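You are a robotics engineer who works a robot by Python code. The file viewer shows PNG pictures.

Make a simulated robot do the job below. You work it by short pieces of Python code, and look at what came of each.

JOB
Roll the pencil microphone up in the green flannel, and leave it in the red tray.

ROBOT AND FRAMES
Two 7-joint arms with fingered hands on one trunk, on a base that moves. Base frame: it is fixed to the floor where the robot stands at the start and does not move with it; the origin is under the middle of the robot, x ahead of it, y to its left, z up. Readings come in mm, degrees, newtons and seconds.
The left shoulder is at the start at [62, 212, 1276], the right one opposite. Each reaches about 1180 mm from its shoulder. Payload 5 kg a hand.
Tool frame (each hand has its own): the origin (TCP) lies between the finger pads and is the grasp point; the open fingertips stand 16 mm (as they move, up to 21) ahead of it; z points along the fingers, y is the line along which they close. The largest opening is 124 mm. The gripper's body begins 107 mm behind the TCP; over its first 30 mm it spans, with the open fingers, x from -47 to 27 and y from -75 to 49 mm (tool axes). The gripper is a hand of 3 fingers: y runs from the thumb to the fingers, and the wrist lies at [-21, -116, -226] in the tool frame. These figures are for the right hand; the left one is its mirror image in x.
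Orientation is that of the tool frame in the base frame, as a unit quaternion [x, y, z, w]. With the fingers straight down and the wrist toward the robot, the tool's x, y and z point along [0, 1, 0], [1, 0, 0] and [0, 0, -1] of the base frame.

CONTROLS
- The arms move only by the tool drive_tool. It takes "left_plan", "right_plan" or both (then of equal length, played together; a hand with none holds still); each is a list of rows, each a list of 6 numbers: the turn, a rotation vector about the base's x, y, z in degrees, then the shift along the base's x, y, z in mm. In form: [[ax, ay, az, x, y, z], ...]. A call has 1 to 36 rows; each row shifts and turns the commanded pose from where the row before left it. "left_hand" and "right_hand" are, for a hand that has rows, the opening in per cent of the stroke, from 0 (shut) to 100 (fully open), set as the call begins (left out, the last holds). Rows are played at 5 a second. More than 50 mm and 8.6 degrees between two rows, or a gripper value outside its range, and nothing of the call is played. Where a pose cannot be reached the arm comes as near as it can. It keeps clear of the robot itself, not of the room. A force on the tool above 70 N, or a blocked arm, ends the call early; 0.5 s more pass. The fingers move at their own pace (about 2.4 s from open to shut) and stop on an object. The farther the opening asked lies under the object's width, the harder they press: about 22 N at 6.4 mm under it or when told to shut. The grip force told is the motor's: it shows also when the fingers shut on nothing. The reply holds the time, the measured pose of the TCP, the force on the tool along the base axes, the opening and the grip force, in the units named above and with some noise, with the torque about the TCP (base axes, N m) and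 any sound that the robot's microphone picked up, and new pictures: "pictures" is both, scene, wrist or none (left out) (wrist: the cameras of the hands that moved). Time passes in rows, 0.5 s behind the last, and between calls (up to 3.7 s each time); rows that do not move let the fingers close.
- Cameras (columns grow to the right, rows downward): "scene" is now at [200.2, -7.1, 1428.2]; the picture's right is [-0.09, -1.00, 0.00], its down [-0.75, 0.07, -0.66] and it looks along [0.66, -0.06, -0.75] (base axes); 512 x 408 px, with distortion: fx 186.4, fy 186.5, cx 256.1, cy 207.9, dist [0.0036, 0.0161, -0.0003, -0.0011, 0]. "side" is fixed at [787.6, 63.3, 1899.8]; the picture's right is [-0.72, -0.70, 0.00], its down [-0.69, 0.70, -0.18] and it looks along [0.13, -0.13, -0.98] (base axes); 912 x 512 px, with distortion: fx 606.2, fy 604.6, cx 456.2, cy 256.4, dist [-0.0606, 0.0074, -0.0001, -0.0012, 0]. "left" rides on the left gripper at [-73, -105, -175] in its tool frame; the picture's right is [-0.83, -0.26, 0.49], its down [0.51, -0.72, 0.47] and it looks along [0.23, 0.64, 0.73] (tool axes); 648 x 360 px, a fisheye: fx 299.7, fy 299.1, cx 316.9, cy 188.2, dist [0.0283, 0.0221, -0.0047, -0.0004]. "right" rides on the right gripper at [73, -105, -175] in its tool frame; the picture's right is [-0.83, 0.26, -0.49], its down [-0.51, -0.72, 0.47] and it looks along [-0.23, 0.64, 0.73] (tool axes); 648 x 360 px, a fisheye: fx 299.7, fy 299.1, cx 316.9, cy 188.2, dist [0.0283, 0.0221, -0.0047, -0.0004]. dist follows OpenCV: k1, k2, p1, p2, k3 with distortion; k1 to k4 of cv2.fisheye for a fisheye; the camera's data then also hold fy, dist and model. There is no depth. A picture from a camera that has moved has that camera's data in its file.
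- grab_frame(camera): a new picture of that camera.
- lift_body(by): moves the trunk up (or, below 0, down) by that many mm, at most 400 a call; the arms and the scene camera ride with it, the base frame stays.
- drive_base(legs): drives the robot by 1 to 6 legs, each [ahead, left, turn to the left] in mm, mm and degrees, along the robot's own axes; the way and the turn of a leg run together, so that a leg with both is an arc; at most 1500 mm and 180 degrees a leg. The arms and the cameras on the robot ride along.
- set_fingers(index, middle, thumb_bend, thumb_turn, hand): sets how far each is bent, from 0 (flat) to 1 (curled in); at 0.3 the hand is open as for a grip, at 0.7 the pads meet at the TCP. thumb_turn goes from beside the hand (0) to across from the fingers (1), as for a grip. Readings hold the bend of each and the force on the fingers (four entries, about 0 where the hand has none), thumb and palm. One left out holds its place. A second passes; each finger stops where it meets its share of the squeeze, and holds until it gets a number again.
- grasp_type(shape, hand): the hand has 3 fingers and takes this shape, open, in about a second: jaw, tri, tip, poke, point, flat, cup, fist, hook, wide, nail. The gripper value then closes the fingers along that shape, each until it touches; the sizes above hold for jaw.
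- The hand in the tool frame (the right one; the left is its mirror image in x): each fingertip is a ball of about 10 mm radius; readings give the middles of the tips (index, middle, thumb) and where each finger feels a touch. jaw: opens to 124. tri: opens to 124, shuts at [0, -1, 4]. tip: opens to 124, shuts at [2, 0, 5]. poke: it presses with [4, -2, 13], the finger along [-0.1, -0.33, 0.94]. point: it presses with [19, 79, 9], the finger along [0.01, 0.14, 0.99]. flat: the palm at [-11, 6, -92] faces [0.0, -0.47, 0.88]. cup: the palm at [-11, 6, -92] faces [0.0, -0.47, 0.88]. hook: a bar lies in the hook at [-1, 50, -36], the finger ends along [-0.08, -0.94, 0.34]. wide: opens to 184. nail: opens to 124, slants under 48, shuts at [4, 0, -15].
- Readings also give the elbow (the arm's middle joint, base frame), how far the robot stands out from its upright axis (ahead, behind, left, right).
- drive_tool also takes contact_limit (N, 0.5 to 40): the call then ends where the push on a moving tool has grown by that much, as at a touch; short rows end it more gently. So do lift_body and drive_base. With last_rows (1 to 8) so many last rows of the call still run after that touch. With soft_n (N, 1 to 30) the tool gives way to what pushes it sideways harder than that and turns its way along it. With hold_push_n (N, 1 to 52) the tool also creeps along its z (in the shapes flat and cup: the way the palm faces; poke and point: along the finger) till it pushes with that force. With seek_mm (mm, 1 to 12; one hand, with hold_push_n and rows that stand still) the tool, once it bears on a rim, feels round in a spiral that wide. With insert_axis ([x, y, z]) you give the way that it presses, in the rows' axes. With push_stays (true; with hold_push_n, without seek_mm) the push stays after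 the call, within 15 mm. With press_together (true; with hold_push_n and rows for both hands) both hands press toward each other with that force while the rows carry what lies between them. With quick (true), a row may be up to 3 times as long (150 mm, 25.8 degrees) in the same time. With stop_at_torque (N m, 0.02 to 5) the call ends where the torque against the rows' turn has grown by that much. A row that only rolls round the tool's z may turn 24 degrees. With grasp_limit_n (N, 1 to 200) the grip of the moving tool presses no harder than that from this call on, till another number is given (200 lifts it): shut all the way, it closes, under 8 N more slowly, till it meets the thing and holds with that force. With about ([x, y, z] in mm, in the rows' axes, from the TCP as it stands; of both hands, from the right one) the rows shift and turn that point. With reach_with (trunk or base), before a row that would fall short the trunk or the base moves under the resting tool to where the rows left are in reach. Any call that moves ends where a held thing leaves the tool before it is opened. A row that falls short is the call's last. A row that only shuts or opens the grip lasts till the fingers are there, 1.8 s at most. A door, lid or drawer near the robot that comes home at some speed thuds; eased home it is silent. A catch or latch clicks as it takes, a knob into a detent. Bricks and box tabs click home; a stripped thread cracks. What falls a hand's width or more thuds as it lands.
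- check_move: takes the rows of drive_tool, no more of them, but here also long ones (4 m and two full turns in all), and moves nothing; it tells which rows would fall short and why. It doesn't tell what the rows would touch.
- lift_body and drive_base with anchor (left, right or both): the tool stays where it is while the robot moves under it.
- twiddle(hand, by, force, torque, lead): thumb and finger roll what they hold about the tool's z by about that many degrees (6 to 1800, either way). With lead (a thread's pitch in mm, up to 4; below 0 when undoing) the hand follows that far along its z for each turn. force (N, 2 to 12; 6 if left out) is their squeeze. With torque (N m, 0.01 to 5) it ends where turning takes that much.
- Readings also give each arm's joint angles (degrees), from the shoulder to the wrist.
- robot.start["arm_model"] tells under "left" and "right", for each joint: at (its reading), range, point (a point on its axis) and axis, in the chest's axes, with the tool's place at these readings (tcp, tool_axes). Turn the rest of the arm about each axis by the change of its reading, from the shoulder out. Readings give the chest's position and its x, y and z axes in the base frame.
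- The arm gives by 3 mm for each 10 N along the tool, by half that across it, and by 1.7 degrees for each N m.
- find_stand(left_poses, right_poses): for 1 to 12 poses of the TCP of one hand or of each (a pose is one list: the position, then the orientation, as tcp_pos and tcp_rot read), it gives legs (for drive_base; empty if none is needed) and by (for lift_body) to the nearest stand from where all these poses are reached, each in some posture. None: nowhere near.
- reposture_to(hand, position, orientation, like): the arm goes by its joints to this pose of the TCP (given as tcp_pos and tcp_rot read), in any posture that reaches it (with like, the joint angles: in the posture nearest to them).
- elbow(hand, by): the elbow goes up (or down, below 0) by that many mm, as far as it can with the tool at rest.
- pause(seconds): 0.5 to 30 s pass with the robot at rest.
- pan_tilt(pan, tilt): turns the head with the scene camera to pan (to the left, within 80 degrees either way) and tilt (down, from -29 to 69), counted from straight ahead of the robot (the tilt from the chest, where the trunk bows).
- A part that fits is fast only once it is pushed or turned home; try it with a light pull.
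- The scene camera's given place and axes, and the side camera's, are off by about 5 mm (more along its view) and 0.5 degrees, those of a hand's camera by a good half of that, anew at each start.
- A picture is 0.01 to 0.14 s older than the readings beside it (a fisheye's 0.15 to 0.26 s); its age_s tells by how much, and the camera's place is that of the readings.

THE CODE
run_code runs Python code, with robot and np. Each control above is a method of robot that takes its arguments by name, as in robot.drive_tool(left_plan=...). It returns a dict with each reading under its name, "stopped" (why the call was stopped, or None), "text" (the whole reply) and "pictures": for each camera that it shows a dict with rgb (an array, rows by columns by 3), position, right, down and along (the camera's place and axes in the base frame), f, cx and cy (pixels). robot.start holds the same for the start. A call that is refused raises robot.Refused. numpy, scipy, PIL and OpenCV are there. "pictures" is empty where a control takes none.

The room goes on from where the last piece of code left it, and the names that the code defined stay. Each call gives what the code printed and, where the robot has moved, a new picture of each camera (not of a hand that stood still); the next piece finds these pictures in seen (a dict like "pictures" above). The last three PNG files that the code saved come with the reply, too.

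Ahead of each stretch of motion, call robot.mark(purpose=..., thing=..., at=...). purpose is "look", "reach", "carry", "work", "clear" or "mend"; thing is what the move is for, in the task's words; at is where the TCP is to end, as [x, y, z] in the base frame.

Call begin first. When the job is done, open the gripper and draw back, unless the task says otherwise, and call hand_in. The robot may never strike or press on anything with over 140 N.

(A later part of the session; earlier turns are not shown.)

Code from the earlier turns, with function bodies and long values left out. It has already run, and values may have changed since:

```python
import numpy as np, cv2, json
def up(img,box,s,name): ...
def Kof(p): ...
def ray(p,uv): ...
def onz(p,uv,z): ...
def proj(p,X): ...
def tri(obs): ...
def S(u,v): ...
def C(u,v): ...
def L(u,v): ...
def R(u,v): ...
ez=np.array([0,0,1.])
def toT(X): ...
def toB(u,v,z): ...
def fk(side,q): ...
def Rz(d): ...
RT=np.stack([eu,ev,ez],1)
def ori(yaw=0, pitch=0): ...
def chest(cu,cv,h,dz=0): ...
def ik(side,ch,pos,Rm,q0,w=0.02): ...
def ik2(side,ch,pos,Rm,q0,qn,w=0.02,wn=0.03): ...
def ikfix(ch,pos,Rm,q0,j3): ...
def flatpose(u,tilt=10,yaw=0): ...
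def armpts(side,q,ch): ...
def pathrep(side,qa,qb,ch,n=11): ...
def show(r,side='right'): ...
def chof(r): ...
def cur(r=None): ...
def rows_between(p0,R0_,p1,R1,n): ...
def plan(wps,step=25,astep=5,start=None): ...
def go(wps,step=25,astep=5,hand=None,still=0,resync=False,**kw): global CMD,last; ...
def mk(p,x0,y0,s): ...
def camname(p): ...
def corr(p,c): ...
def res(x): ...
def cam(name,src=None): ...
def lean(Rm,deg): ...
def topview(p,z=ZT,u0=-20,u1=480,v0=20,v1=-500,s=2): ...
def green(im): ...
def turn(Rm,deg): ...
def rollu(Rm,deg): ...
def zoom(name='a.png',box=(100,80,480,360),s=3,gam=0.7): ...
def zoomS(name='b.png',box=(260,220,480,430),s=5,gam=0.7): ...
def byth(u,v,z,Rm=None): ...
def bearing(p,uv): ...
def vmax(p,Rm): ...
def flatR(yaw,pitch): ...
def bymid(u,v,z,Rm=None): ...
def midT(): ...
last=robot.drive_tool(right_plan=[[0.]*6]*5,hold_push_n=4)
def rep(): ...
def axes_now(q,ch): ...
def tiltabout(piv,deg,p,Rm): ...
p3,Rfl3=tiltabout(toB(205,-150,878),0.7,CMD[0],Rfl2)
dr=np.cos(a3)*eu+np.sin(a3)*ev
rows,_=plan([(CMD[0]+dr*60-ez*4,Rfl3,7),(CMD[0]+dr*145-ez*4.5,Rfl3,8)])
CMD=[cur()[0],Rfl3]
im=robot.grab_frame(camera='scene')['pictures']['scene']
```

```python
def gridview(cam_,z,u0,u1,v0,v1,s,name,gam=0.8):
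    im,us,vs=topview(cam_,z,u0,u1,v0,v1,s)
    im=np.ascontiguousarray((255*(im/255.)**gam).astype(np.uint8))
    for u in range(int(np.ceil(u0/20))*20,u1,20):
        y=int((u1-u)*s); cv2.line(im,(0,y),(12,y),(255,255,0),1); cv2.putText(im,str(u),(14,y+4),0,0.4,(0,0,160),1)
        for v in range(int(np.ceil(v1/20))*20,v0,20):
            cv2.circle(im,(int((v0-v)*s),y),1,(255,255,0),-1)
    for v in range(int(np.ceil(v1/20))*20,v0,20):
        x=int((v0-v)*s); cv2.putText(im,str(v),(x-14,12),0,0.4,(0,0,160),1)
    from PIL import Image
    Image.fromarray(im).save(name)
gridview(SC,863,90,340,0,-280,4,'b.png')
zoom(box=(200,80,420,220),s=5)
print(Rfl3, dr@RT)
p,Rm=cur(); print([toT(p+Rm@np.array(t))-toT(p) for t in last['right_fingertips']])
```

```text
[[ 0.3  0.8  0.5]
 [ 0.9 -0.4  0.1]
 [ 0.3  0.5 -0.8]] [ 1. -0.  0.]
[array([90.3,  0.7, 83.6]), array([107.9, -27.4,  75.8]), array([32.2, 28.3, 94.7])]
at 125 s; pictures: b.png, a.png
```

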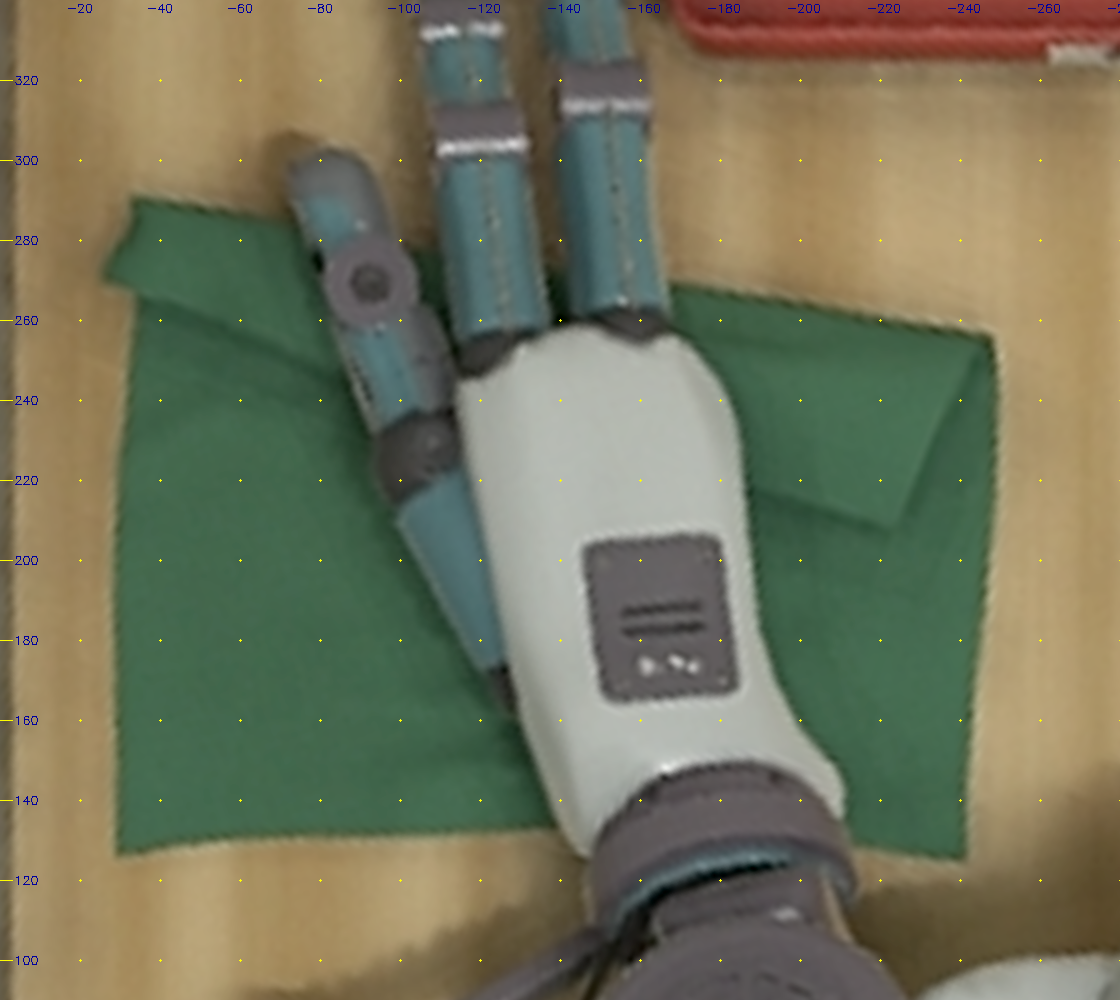

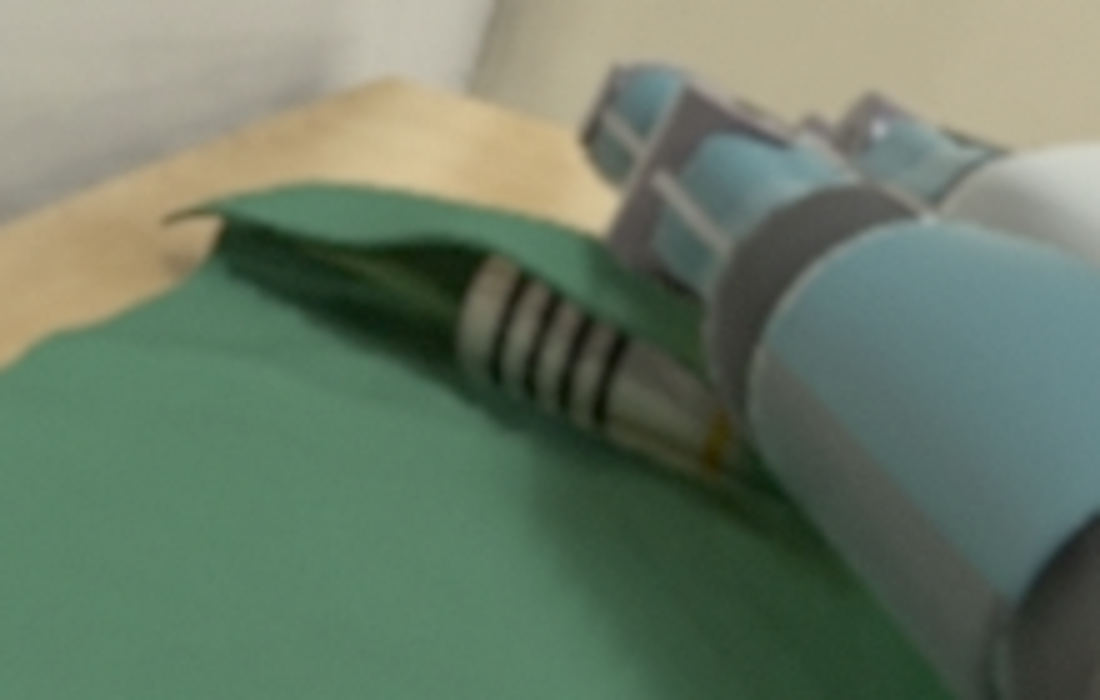

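```python
p,Rm=cur()
offm=Rfl3@np.array(last['right_fingertips'][1])
tgt=toB(262,-197,892)-offm
wps=[(p+ez*16,Rfl3,1),(p+ez*26+(tgt-p)*np.array([.25,.25,0]),Rfl3,1),(tgt+ez*3,Rfl3,4),(tgt,Rfl3,1)]
CMD=[p,Rfl3]
rows,_=plan(wps)
print(robot.check_move(right_plan=rows)['text'], toT(tgt))
robot.mark(purpose='mend',thing='green flannel: square the microphone under the flap',at=[float(x) for x in tgt])
go(wps)
zoom(box=(200,60,480,240),s=4); zoomS()
gridview(SC,863,90,340,0,-280,4,'b.png')
```

```text
every row is in reach
right fingertips at the last pose, as now bent (base frame): [[1049.0, 62.0, 896.0], [1054.0, 30.0, 888.0], [1004.0, 108.0, 907.0]] [ 154.  -170.4  816.1]
stopped: None t 126.7
 tcpT [ 156.7 -170.5  812.7] F [ 0.5  0.6 -0.7] w 119.1 grip 0.2 ff [0.0, 0.0, 0.1, 0.0, 0.0, 0.0]
 q [72.7, 28.7, -84.7, 107.2, -15.1, -85.4, 110.1] elbowT [   6.4 -689.7  993.8] bend [0.0, 0.0, 0.71, 0.0]
 tipsT [array([ 247. , -169.8,  896.3]), array([ 264.6, -197.9,  888.5]), array([ 187.2, -142.5,  907.7])]
["right joints allow a turn about the tool's z of: [120.0, -360.0]"]
at 127 s; pictures: scene, right, side, a.png, b.png
```

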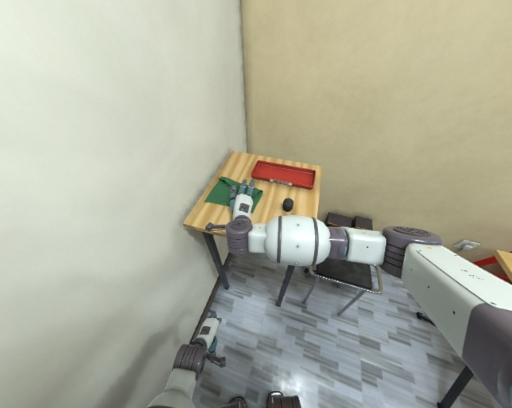

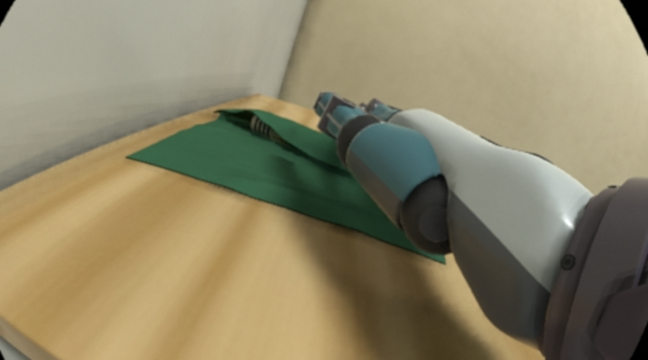

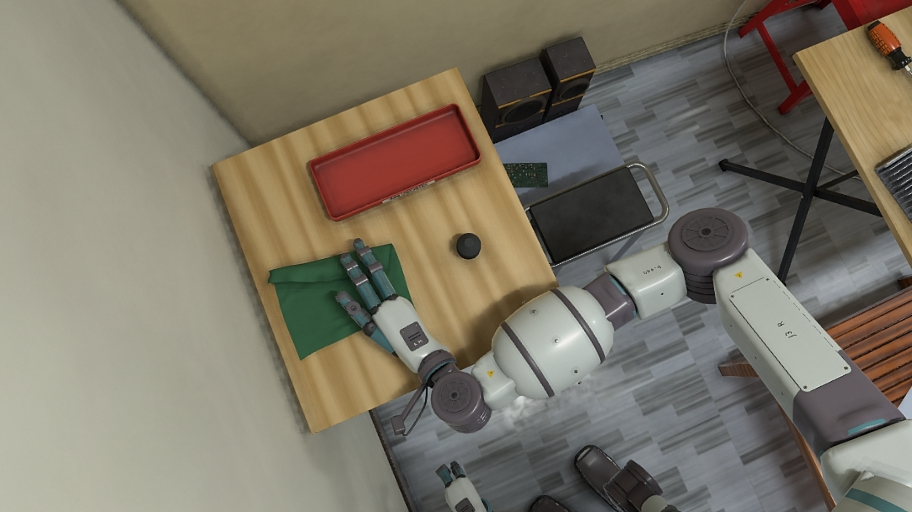

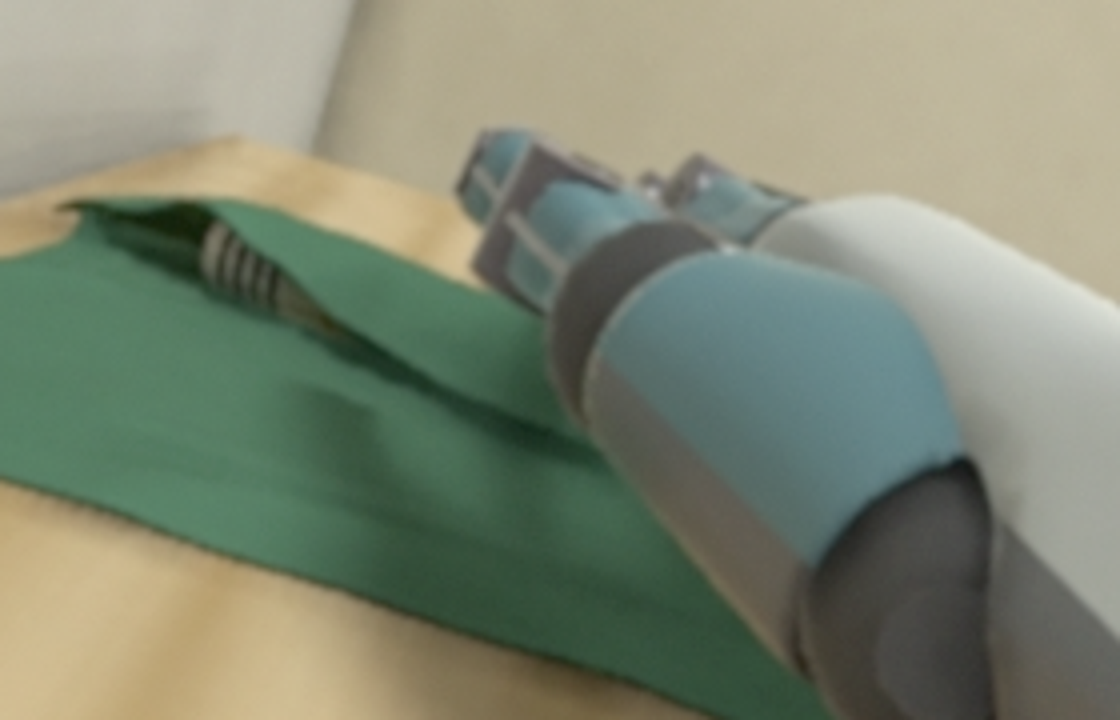

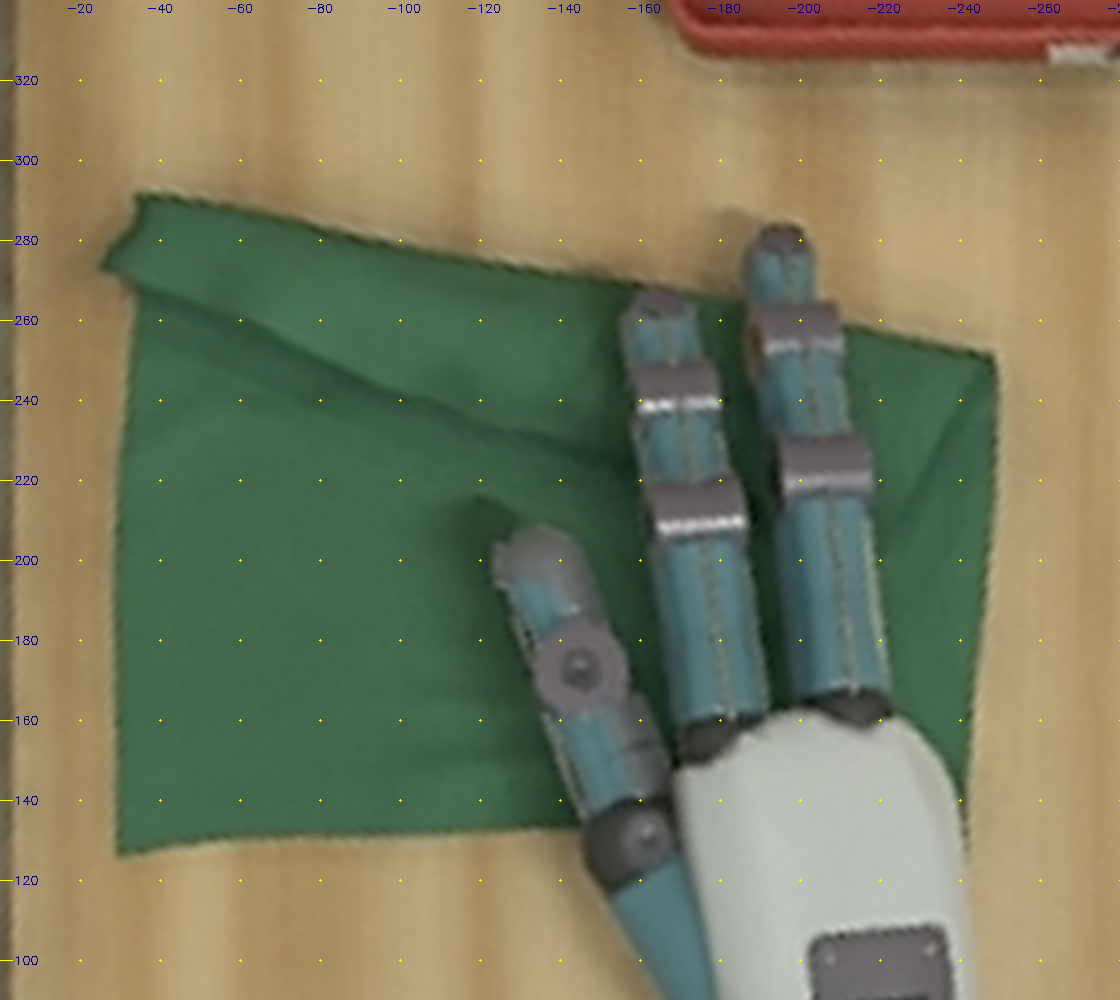

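```python
CMD=[cur()[0],Rfl3]
go([(CMD[0]-ez*9,Rfl3,3)],contact_limit=2.0); rep()
CMD=[cur()[0],Rfl3]
go([(CMD[0]+dr*20-ez*2.5,Rfl3,4)],hold_push_n=4); rep()
CMD=[cur()[0],Rfl3]
zoom(box=(200,60,480,240),s=4); zoomS()
gridview(SC,863,90,340,0,-280,4,'b.png')
```

```text
stopped: None t 127.9
 tcpT [ 155.5 -170.4  804.1] F [ 0.6 -0.9 -0.7] w 119.1 grip 0.1 ff [0.1, 0.0, 0.0, 0.1, 0.0, 0.0]
 q [72.1, 28.4, -84.8, 106.3, -15.8, -84.8, 110.4] elbowT [   2.  -691.8  988.6] bend [0.0, 0.0, 0.71, 0.0]
 tipsT [array([ 245.8, -169.7,  887.7]), array([ 263.4, -197.7,  879.9]), array([ 186. , -142.3,  899.1])]
["right joints allow a turn about the tool's z of: [120.0, -360.0]"]
stopped: None t 129.1
 tcpT [ 175.5 -169.7  794.5] F [ 0.4 -0.6  0.6] w 119.1 grip 0.1 ff [0.0, 0.0, 0.0, 0.0, 0.1, 0.0]
 q [72.1, 28.4, -84.1, 103.6, -15.6, -82.1, 110.4] elbowT [   2.  -691.8  988.6] bend [0.0, 0.0, 0.71, 0.0]
 tipsT [array([ 265.8, -168.9,  878.1]), array([ 283.4, -197. ,  870.3]), array([ 206. , -141.6,  889.5])]
["right joints allow a turn about the tool's z of: [130.0, -360.0]"]
at 129 s; pictures: scene, right, side, a.png, b.png
```

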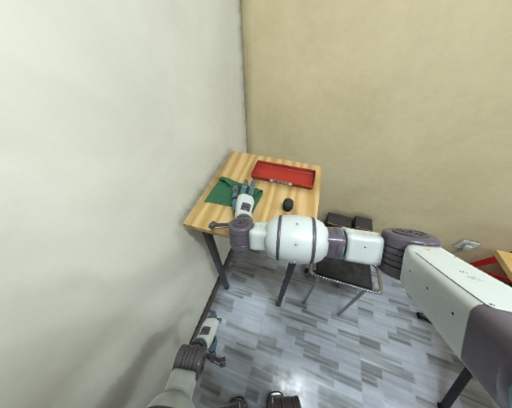

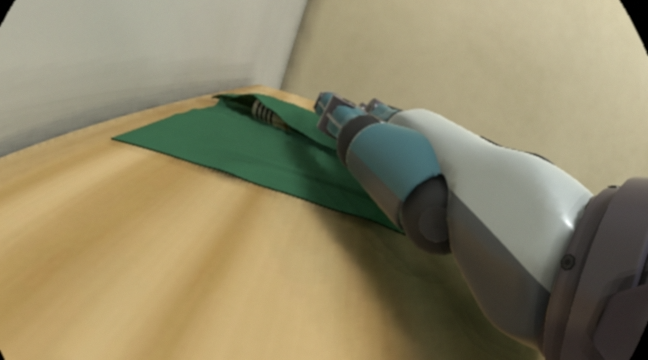

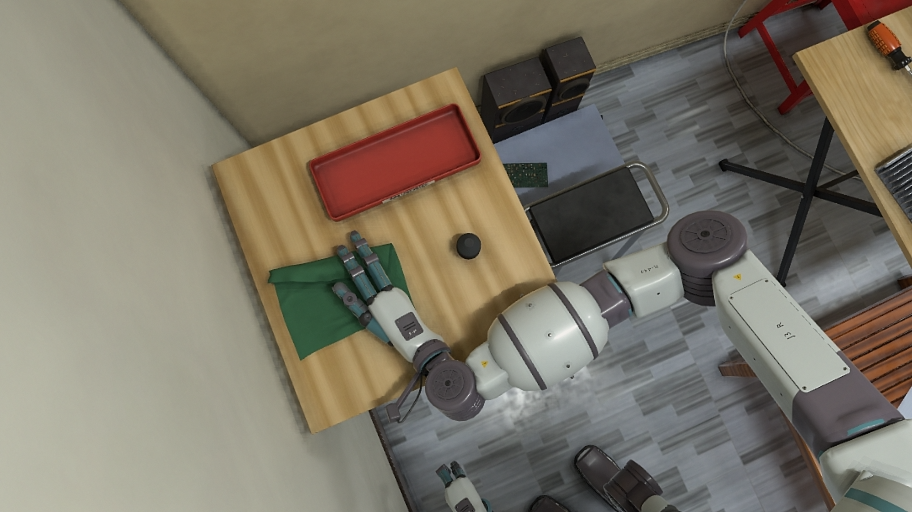

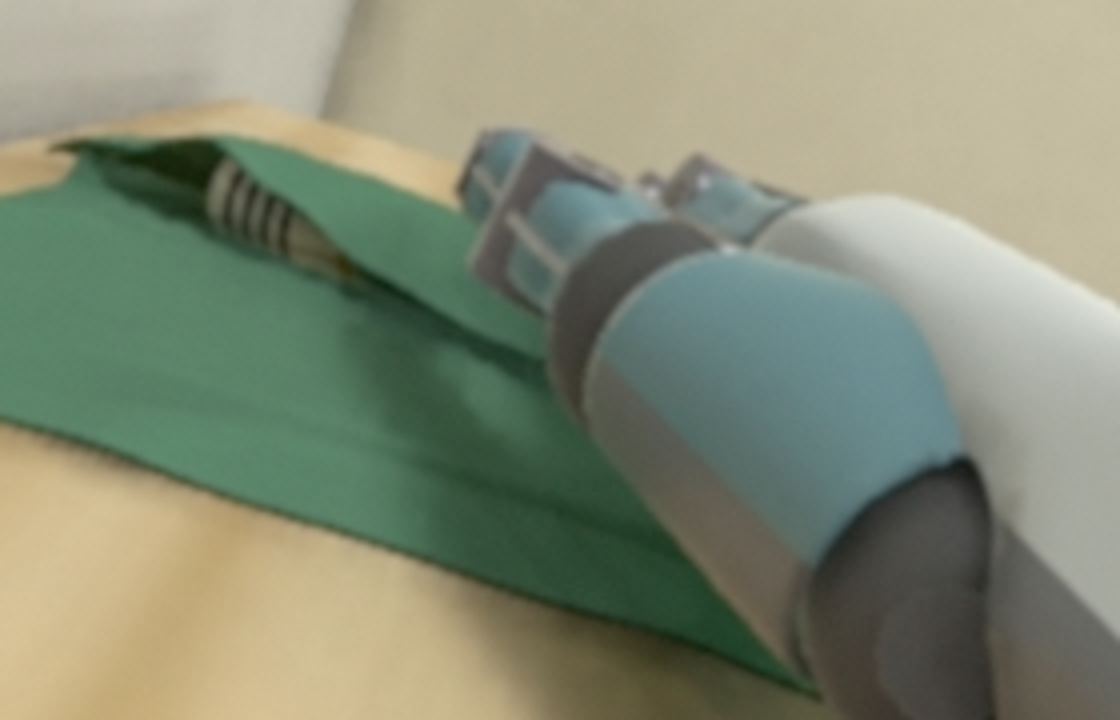

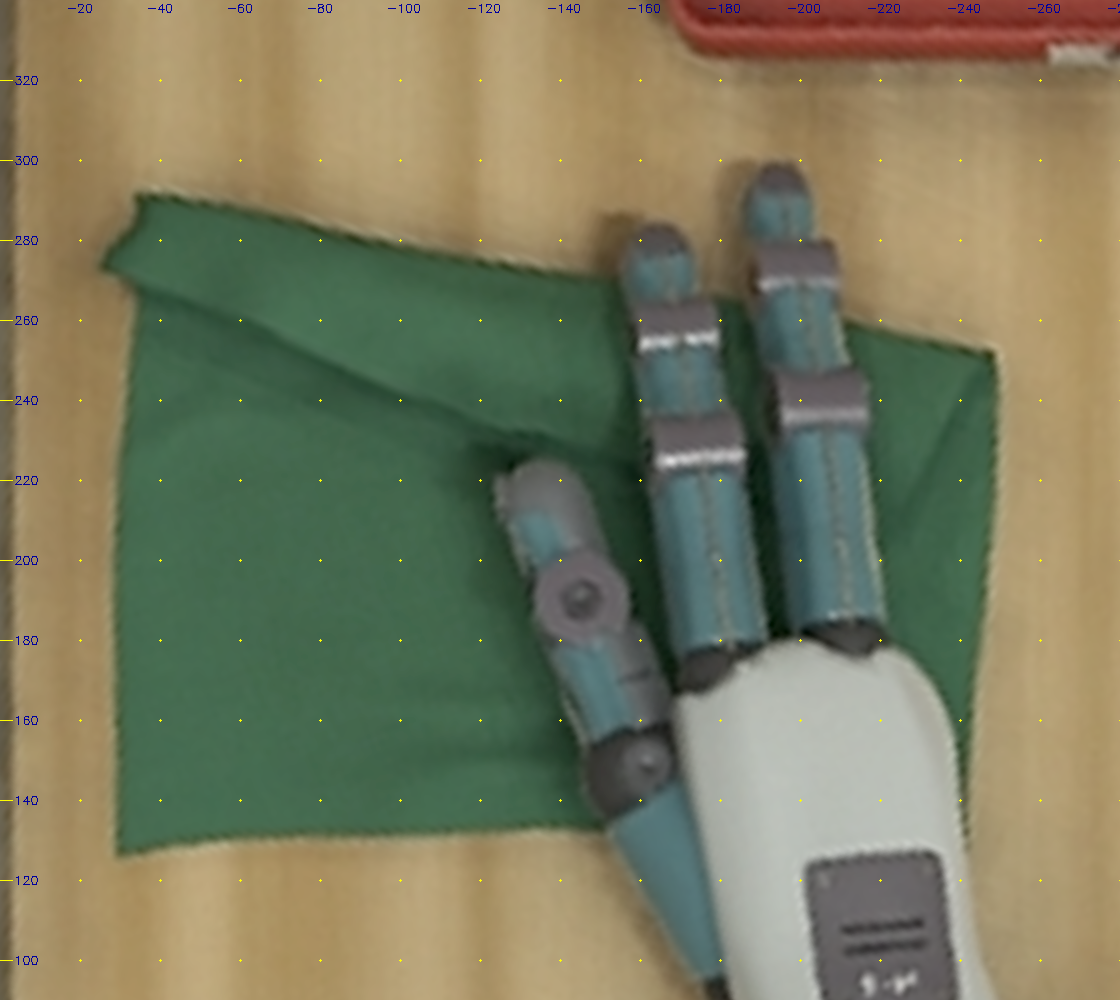

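```python
gridview(SC,873,270,400,-120,-280,6,'c.png')
go([(CMD[0]-ez*1.0,Rfl3,2),(CMD[0]+dr*17-ez*2,Rfl3,4)],hold_push_n=4); rep()
CMD=[cur()[0],Rfl3]
zoom(box=(200,60,480,240),s=4); zoomS()
gridview(SC,863,90,340,0,-280,4,'b.png')
```

```text
stopped: None t 130.9
 tcpT [ 192.3 -170.1  792.8] F [-0.6 -0.4  2.2] w 119.1 grip 0.1 ff [0.0, 0.1, 0.0, 0.0, 0.1, 0.0]
 q [72.2, 28.4, -83.4, 101.7, -15.6, -80.2, 110.1] elbowT [   3.1 -690.3  992. ] bend [0.0, 0.0, 0.71, 0.0]
 tipsT [array([ 282. , -168.8,  877.1]), array([ 299.6, -196.9,  869.6]), array([ 222.1, -141.4,  887.8])]
["right joints allow a turn about the tool's z of: [140.0, -360.0]"]
  contact at u 224 v -220
at 131 s; pictures: scene, right, side, c.png, a.png, b.png
```

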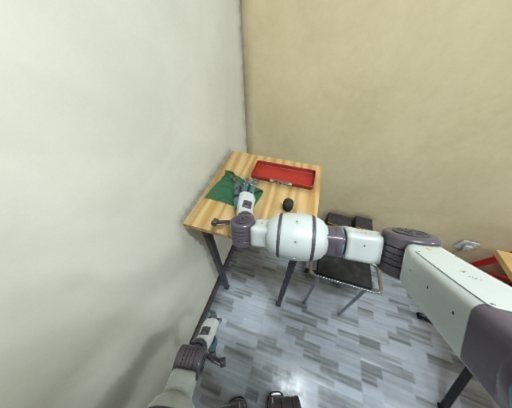

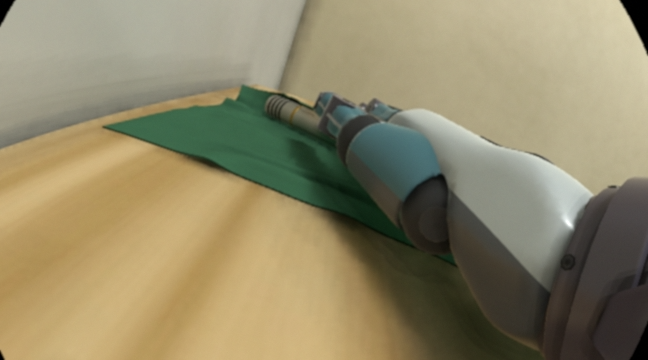

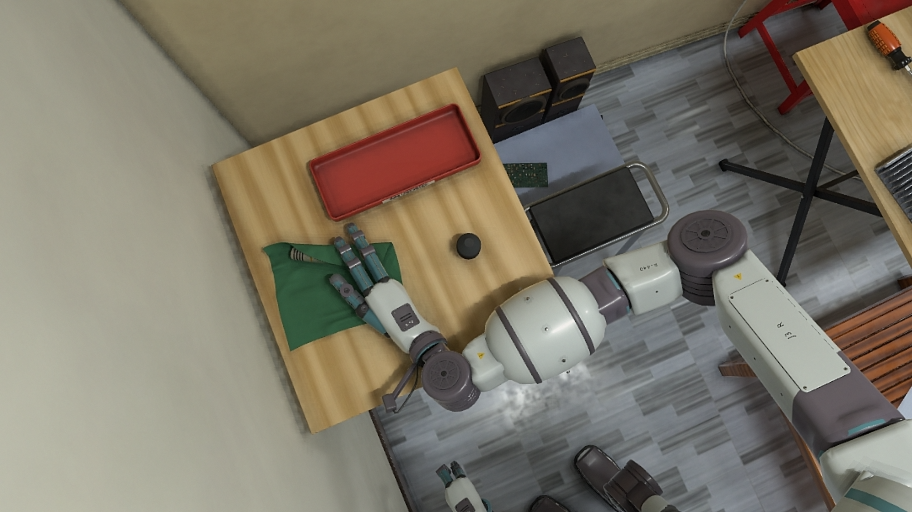

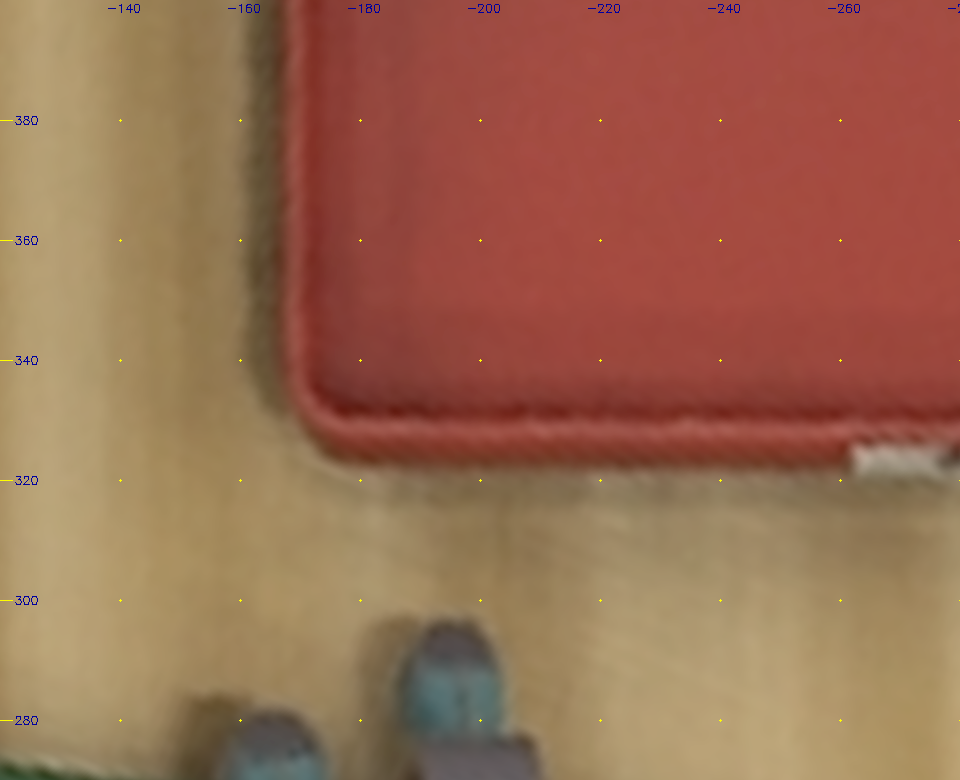

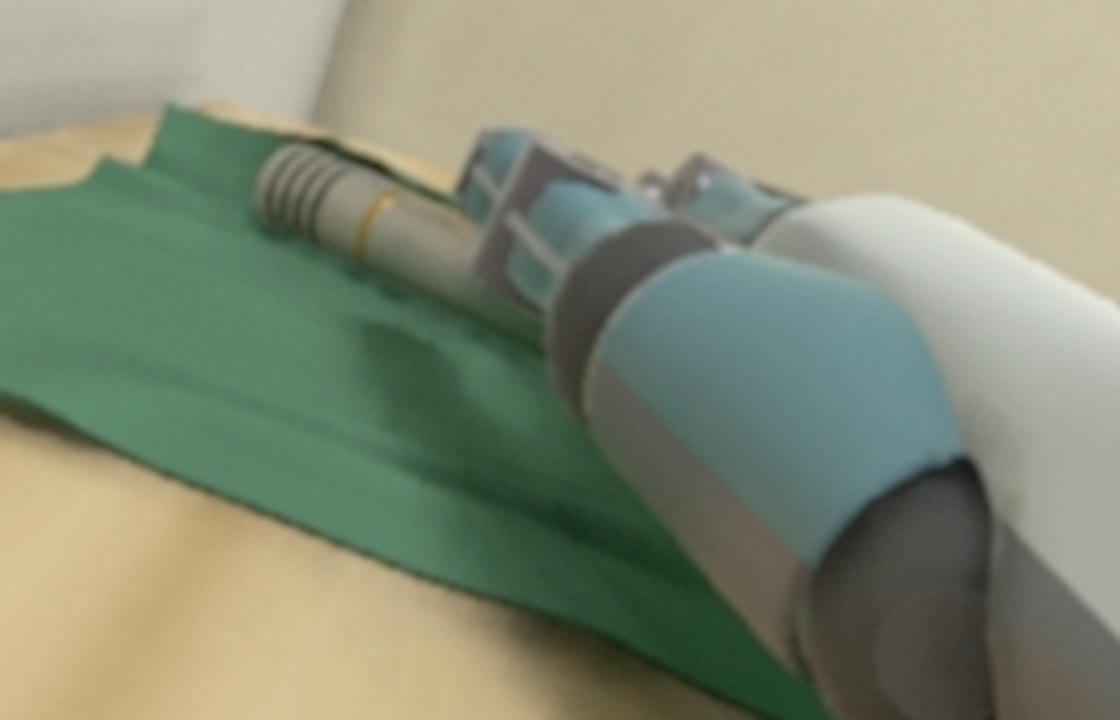

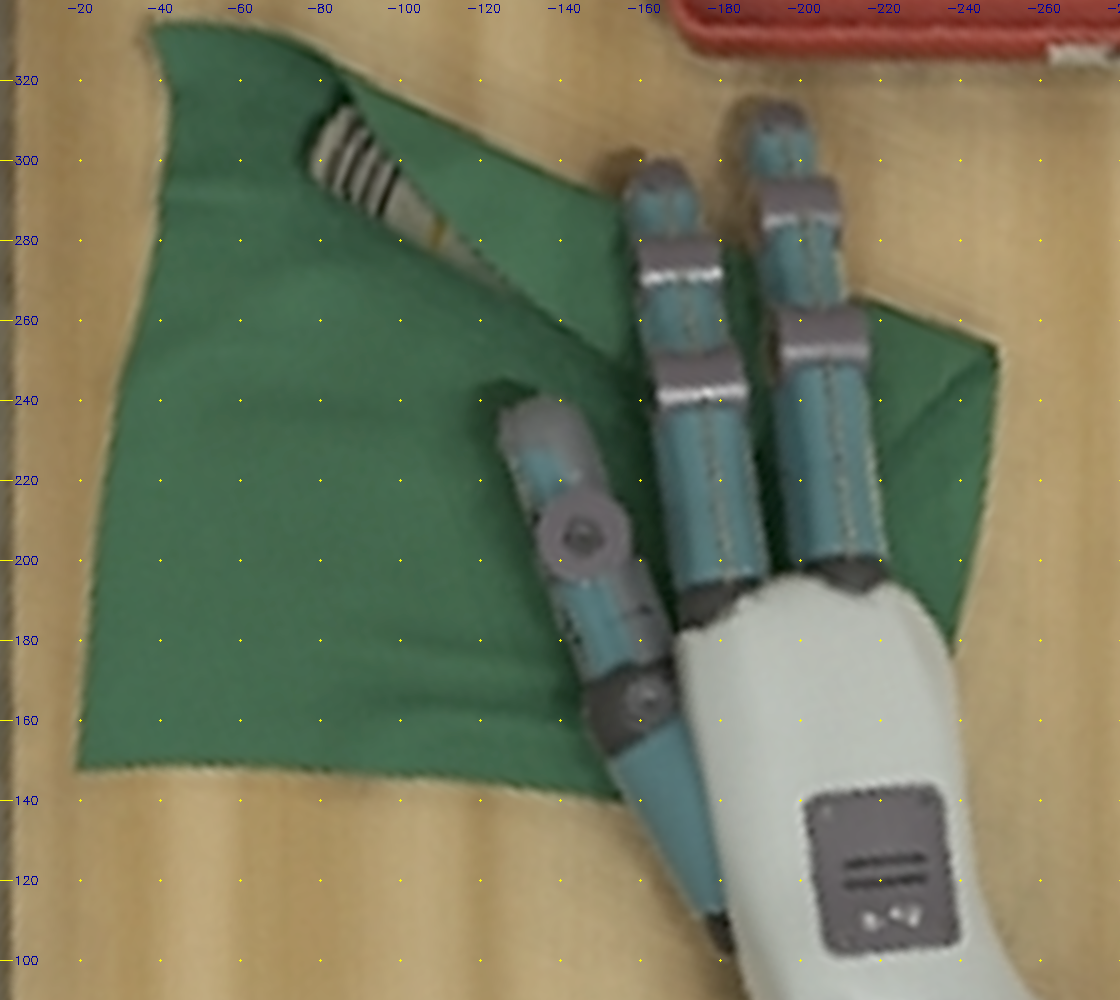

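```python
robot.mark(purpose='mend',thing='green flannel: roll the microphone forward again',at=[float(x) for x in CMD[0]-dr*24])
go([(CMD[0]-dr*24+ez*1.5,Rfl3,6)],hold_push_n=4); rep()
CMD=[cur()[0],Rfl3]
zoom(box=(200,60,480,240),s=4); zoomS()
gridview(SC,863,90,340,0,-280,4,'b.png')
```

```text
stopped: None t 132.8
 tcpT [ 167.9 -169.8  795.6] F [2.8 0.1 3.9] w 119.1 grip 0.0 ff [0.2, 0.0, 0.0, 0.1, 0.1, 0.0]
 q [71.0, 28.0, -83.4, 104.0, -16.9, -82.8, 109.6] elbowT [  -0.4 -690.   983.9] bend [0.0, 0.0, 0.71, 0.0]
 tipsT [array([ 257.3, -168.5,  880.2]), array([ 276.6, -196.5,  873.1]), array([ 197.4, -141.1,  890.7])]
["right joints allow a turn about the tool's z of: [130.0, -360.0]"]
  contact at u 164 v -196
at 133 s; pictures: scene, right, side, a.png, b.png
```

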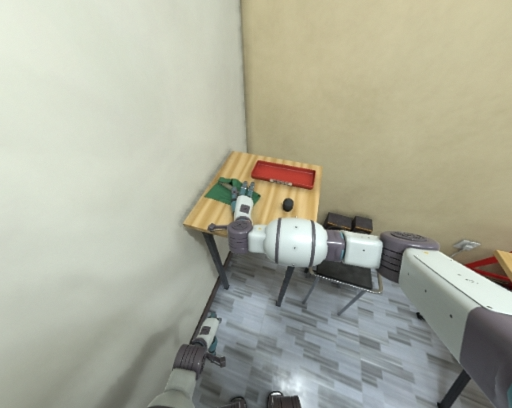

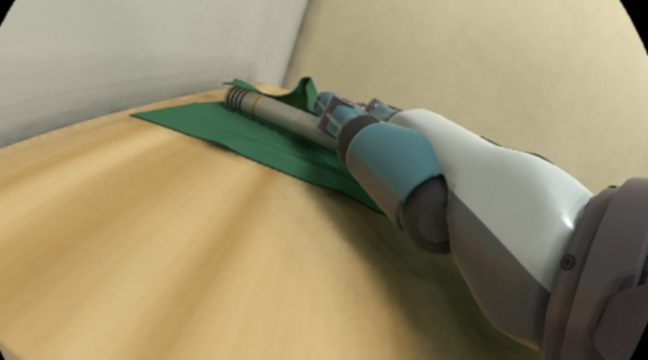

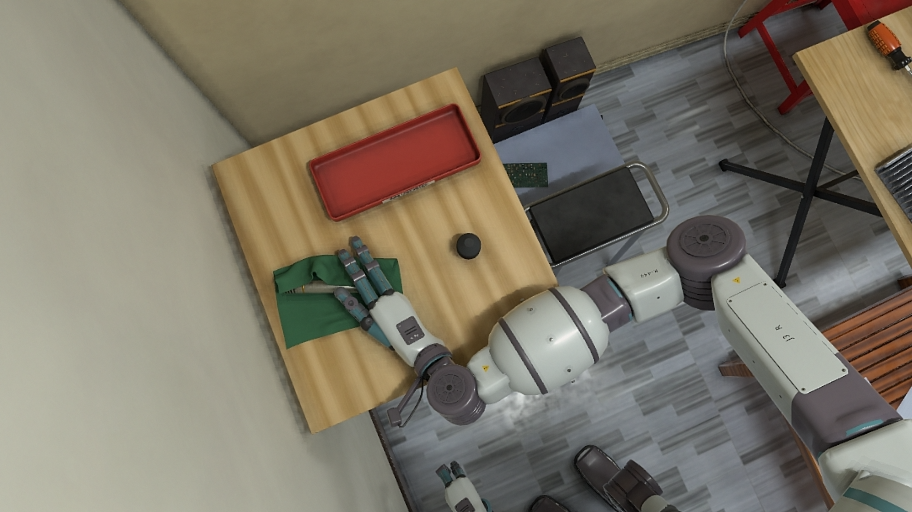

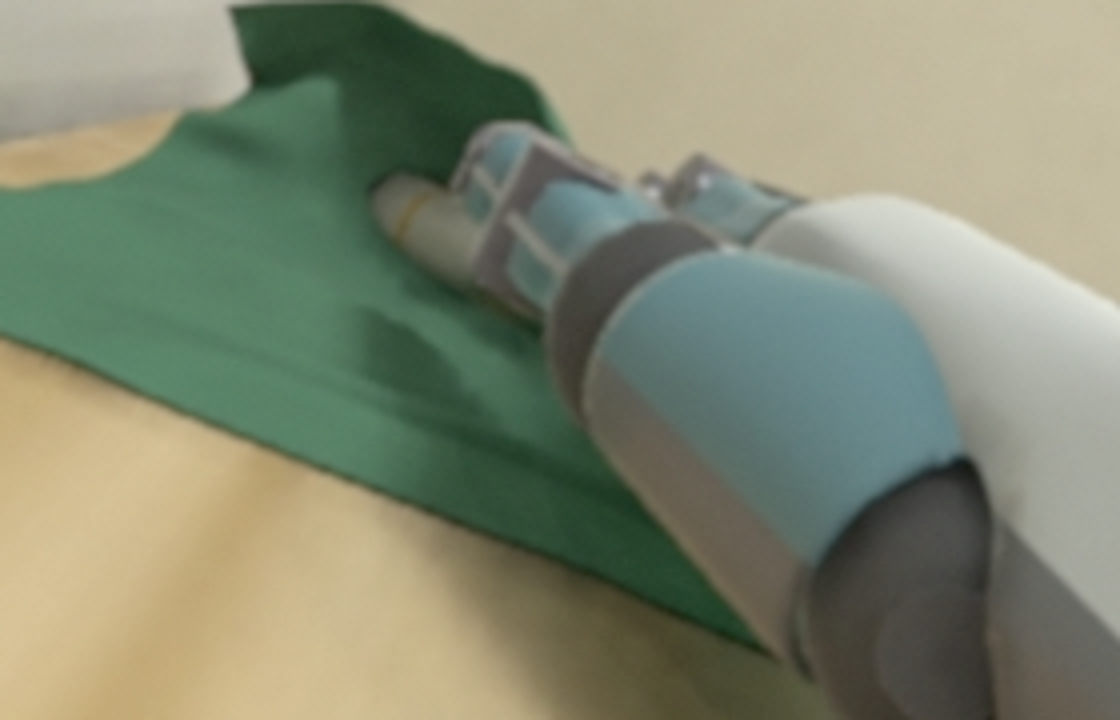

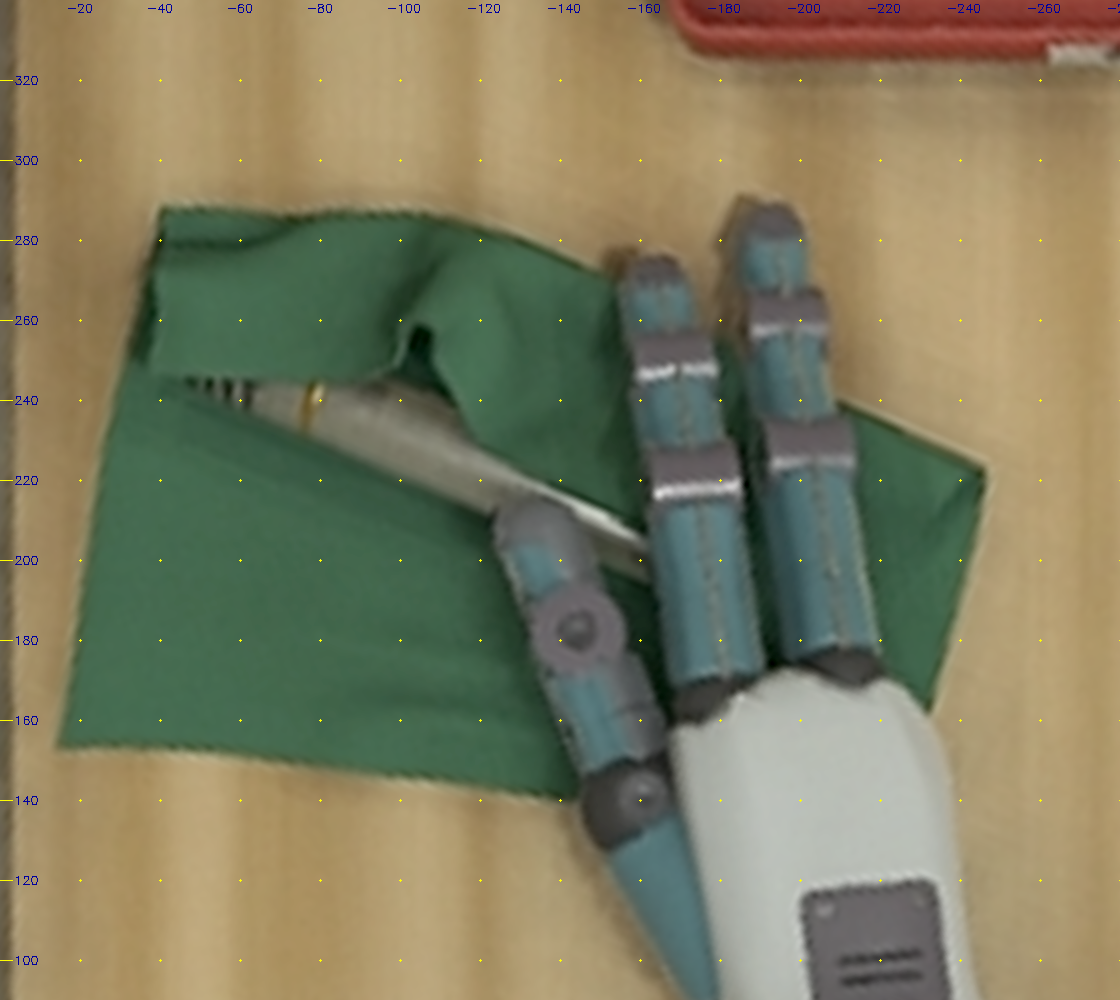

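```python
zoom(box=(100,40,480,280),s=3); zoomS()
gridview(SC,863,40,340,20,-280,3.5,'b.png')
im=robot.grab_frame(camera='scene')['pictures']['scene']
up(im['rgb'],(170,140,330,260),6,'c.png')
last=robot.pause(seconds=0.5); show(last); rep(); print([l for l in last['text'].split('\n') if 'sound' in l or 'touch' in l])
```

```text
stopped: None t 133.9
 tcpT [ 169.2 -167.8  791.8] F [ 0.2  0.2 -1.1] w 119.1 grip 0.1 ff [0.0, 0.1, 0.0, 0.0, 0.0, 0.1]
 q [70.8, 28.1, -83.3, 103.9, -16.6, -82.4, 109.9] elbowT [  -4.3 -690.1  985.5] bend [0.0, 0.0, 0.71, 0.0]
 tipsT [array([ 259.4, -166.9,  875.6]), array([ 275.4, -192.2,  862.8]), array([ 199.5, -139.6,  886.8])]
[]
at 134 s; pictures: scene, side, a.png, b.png, c.png
```

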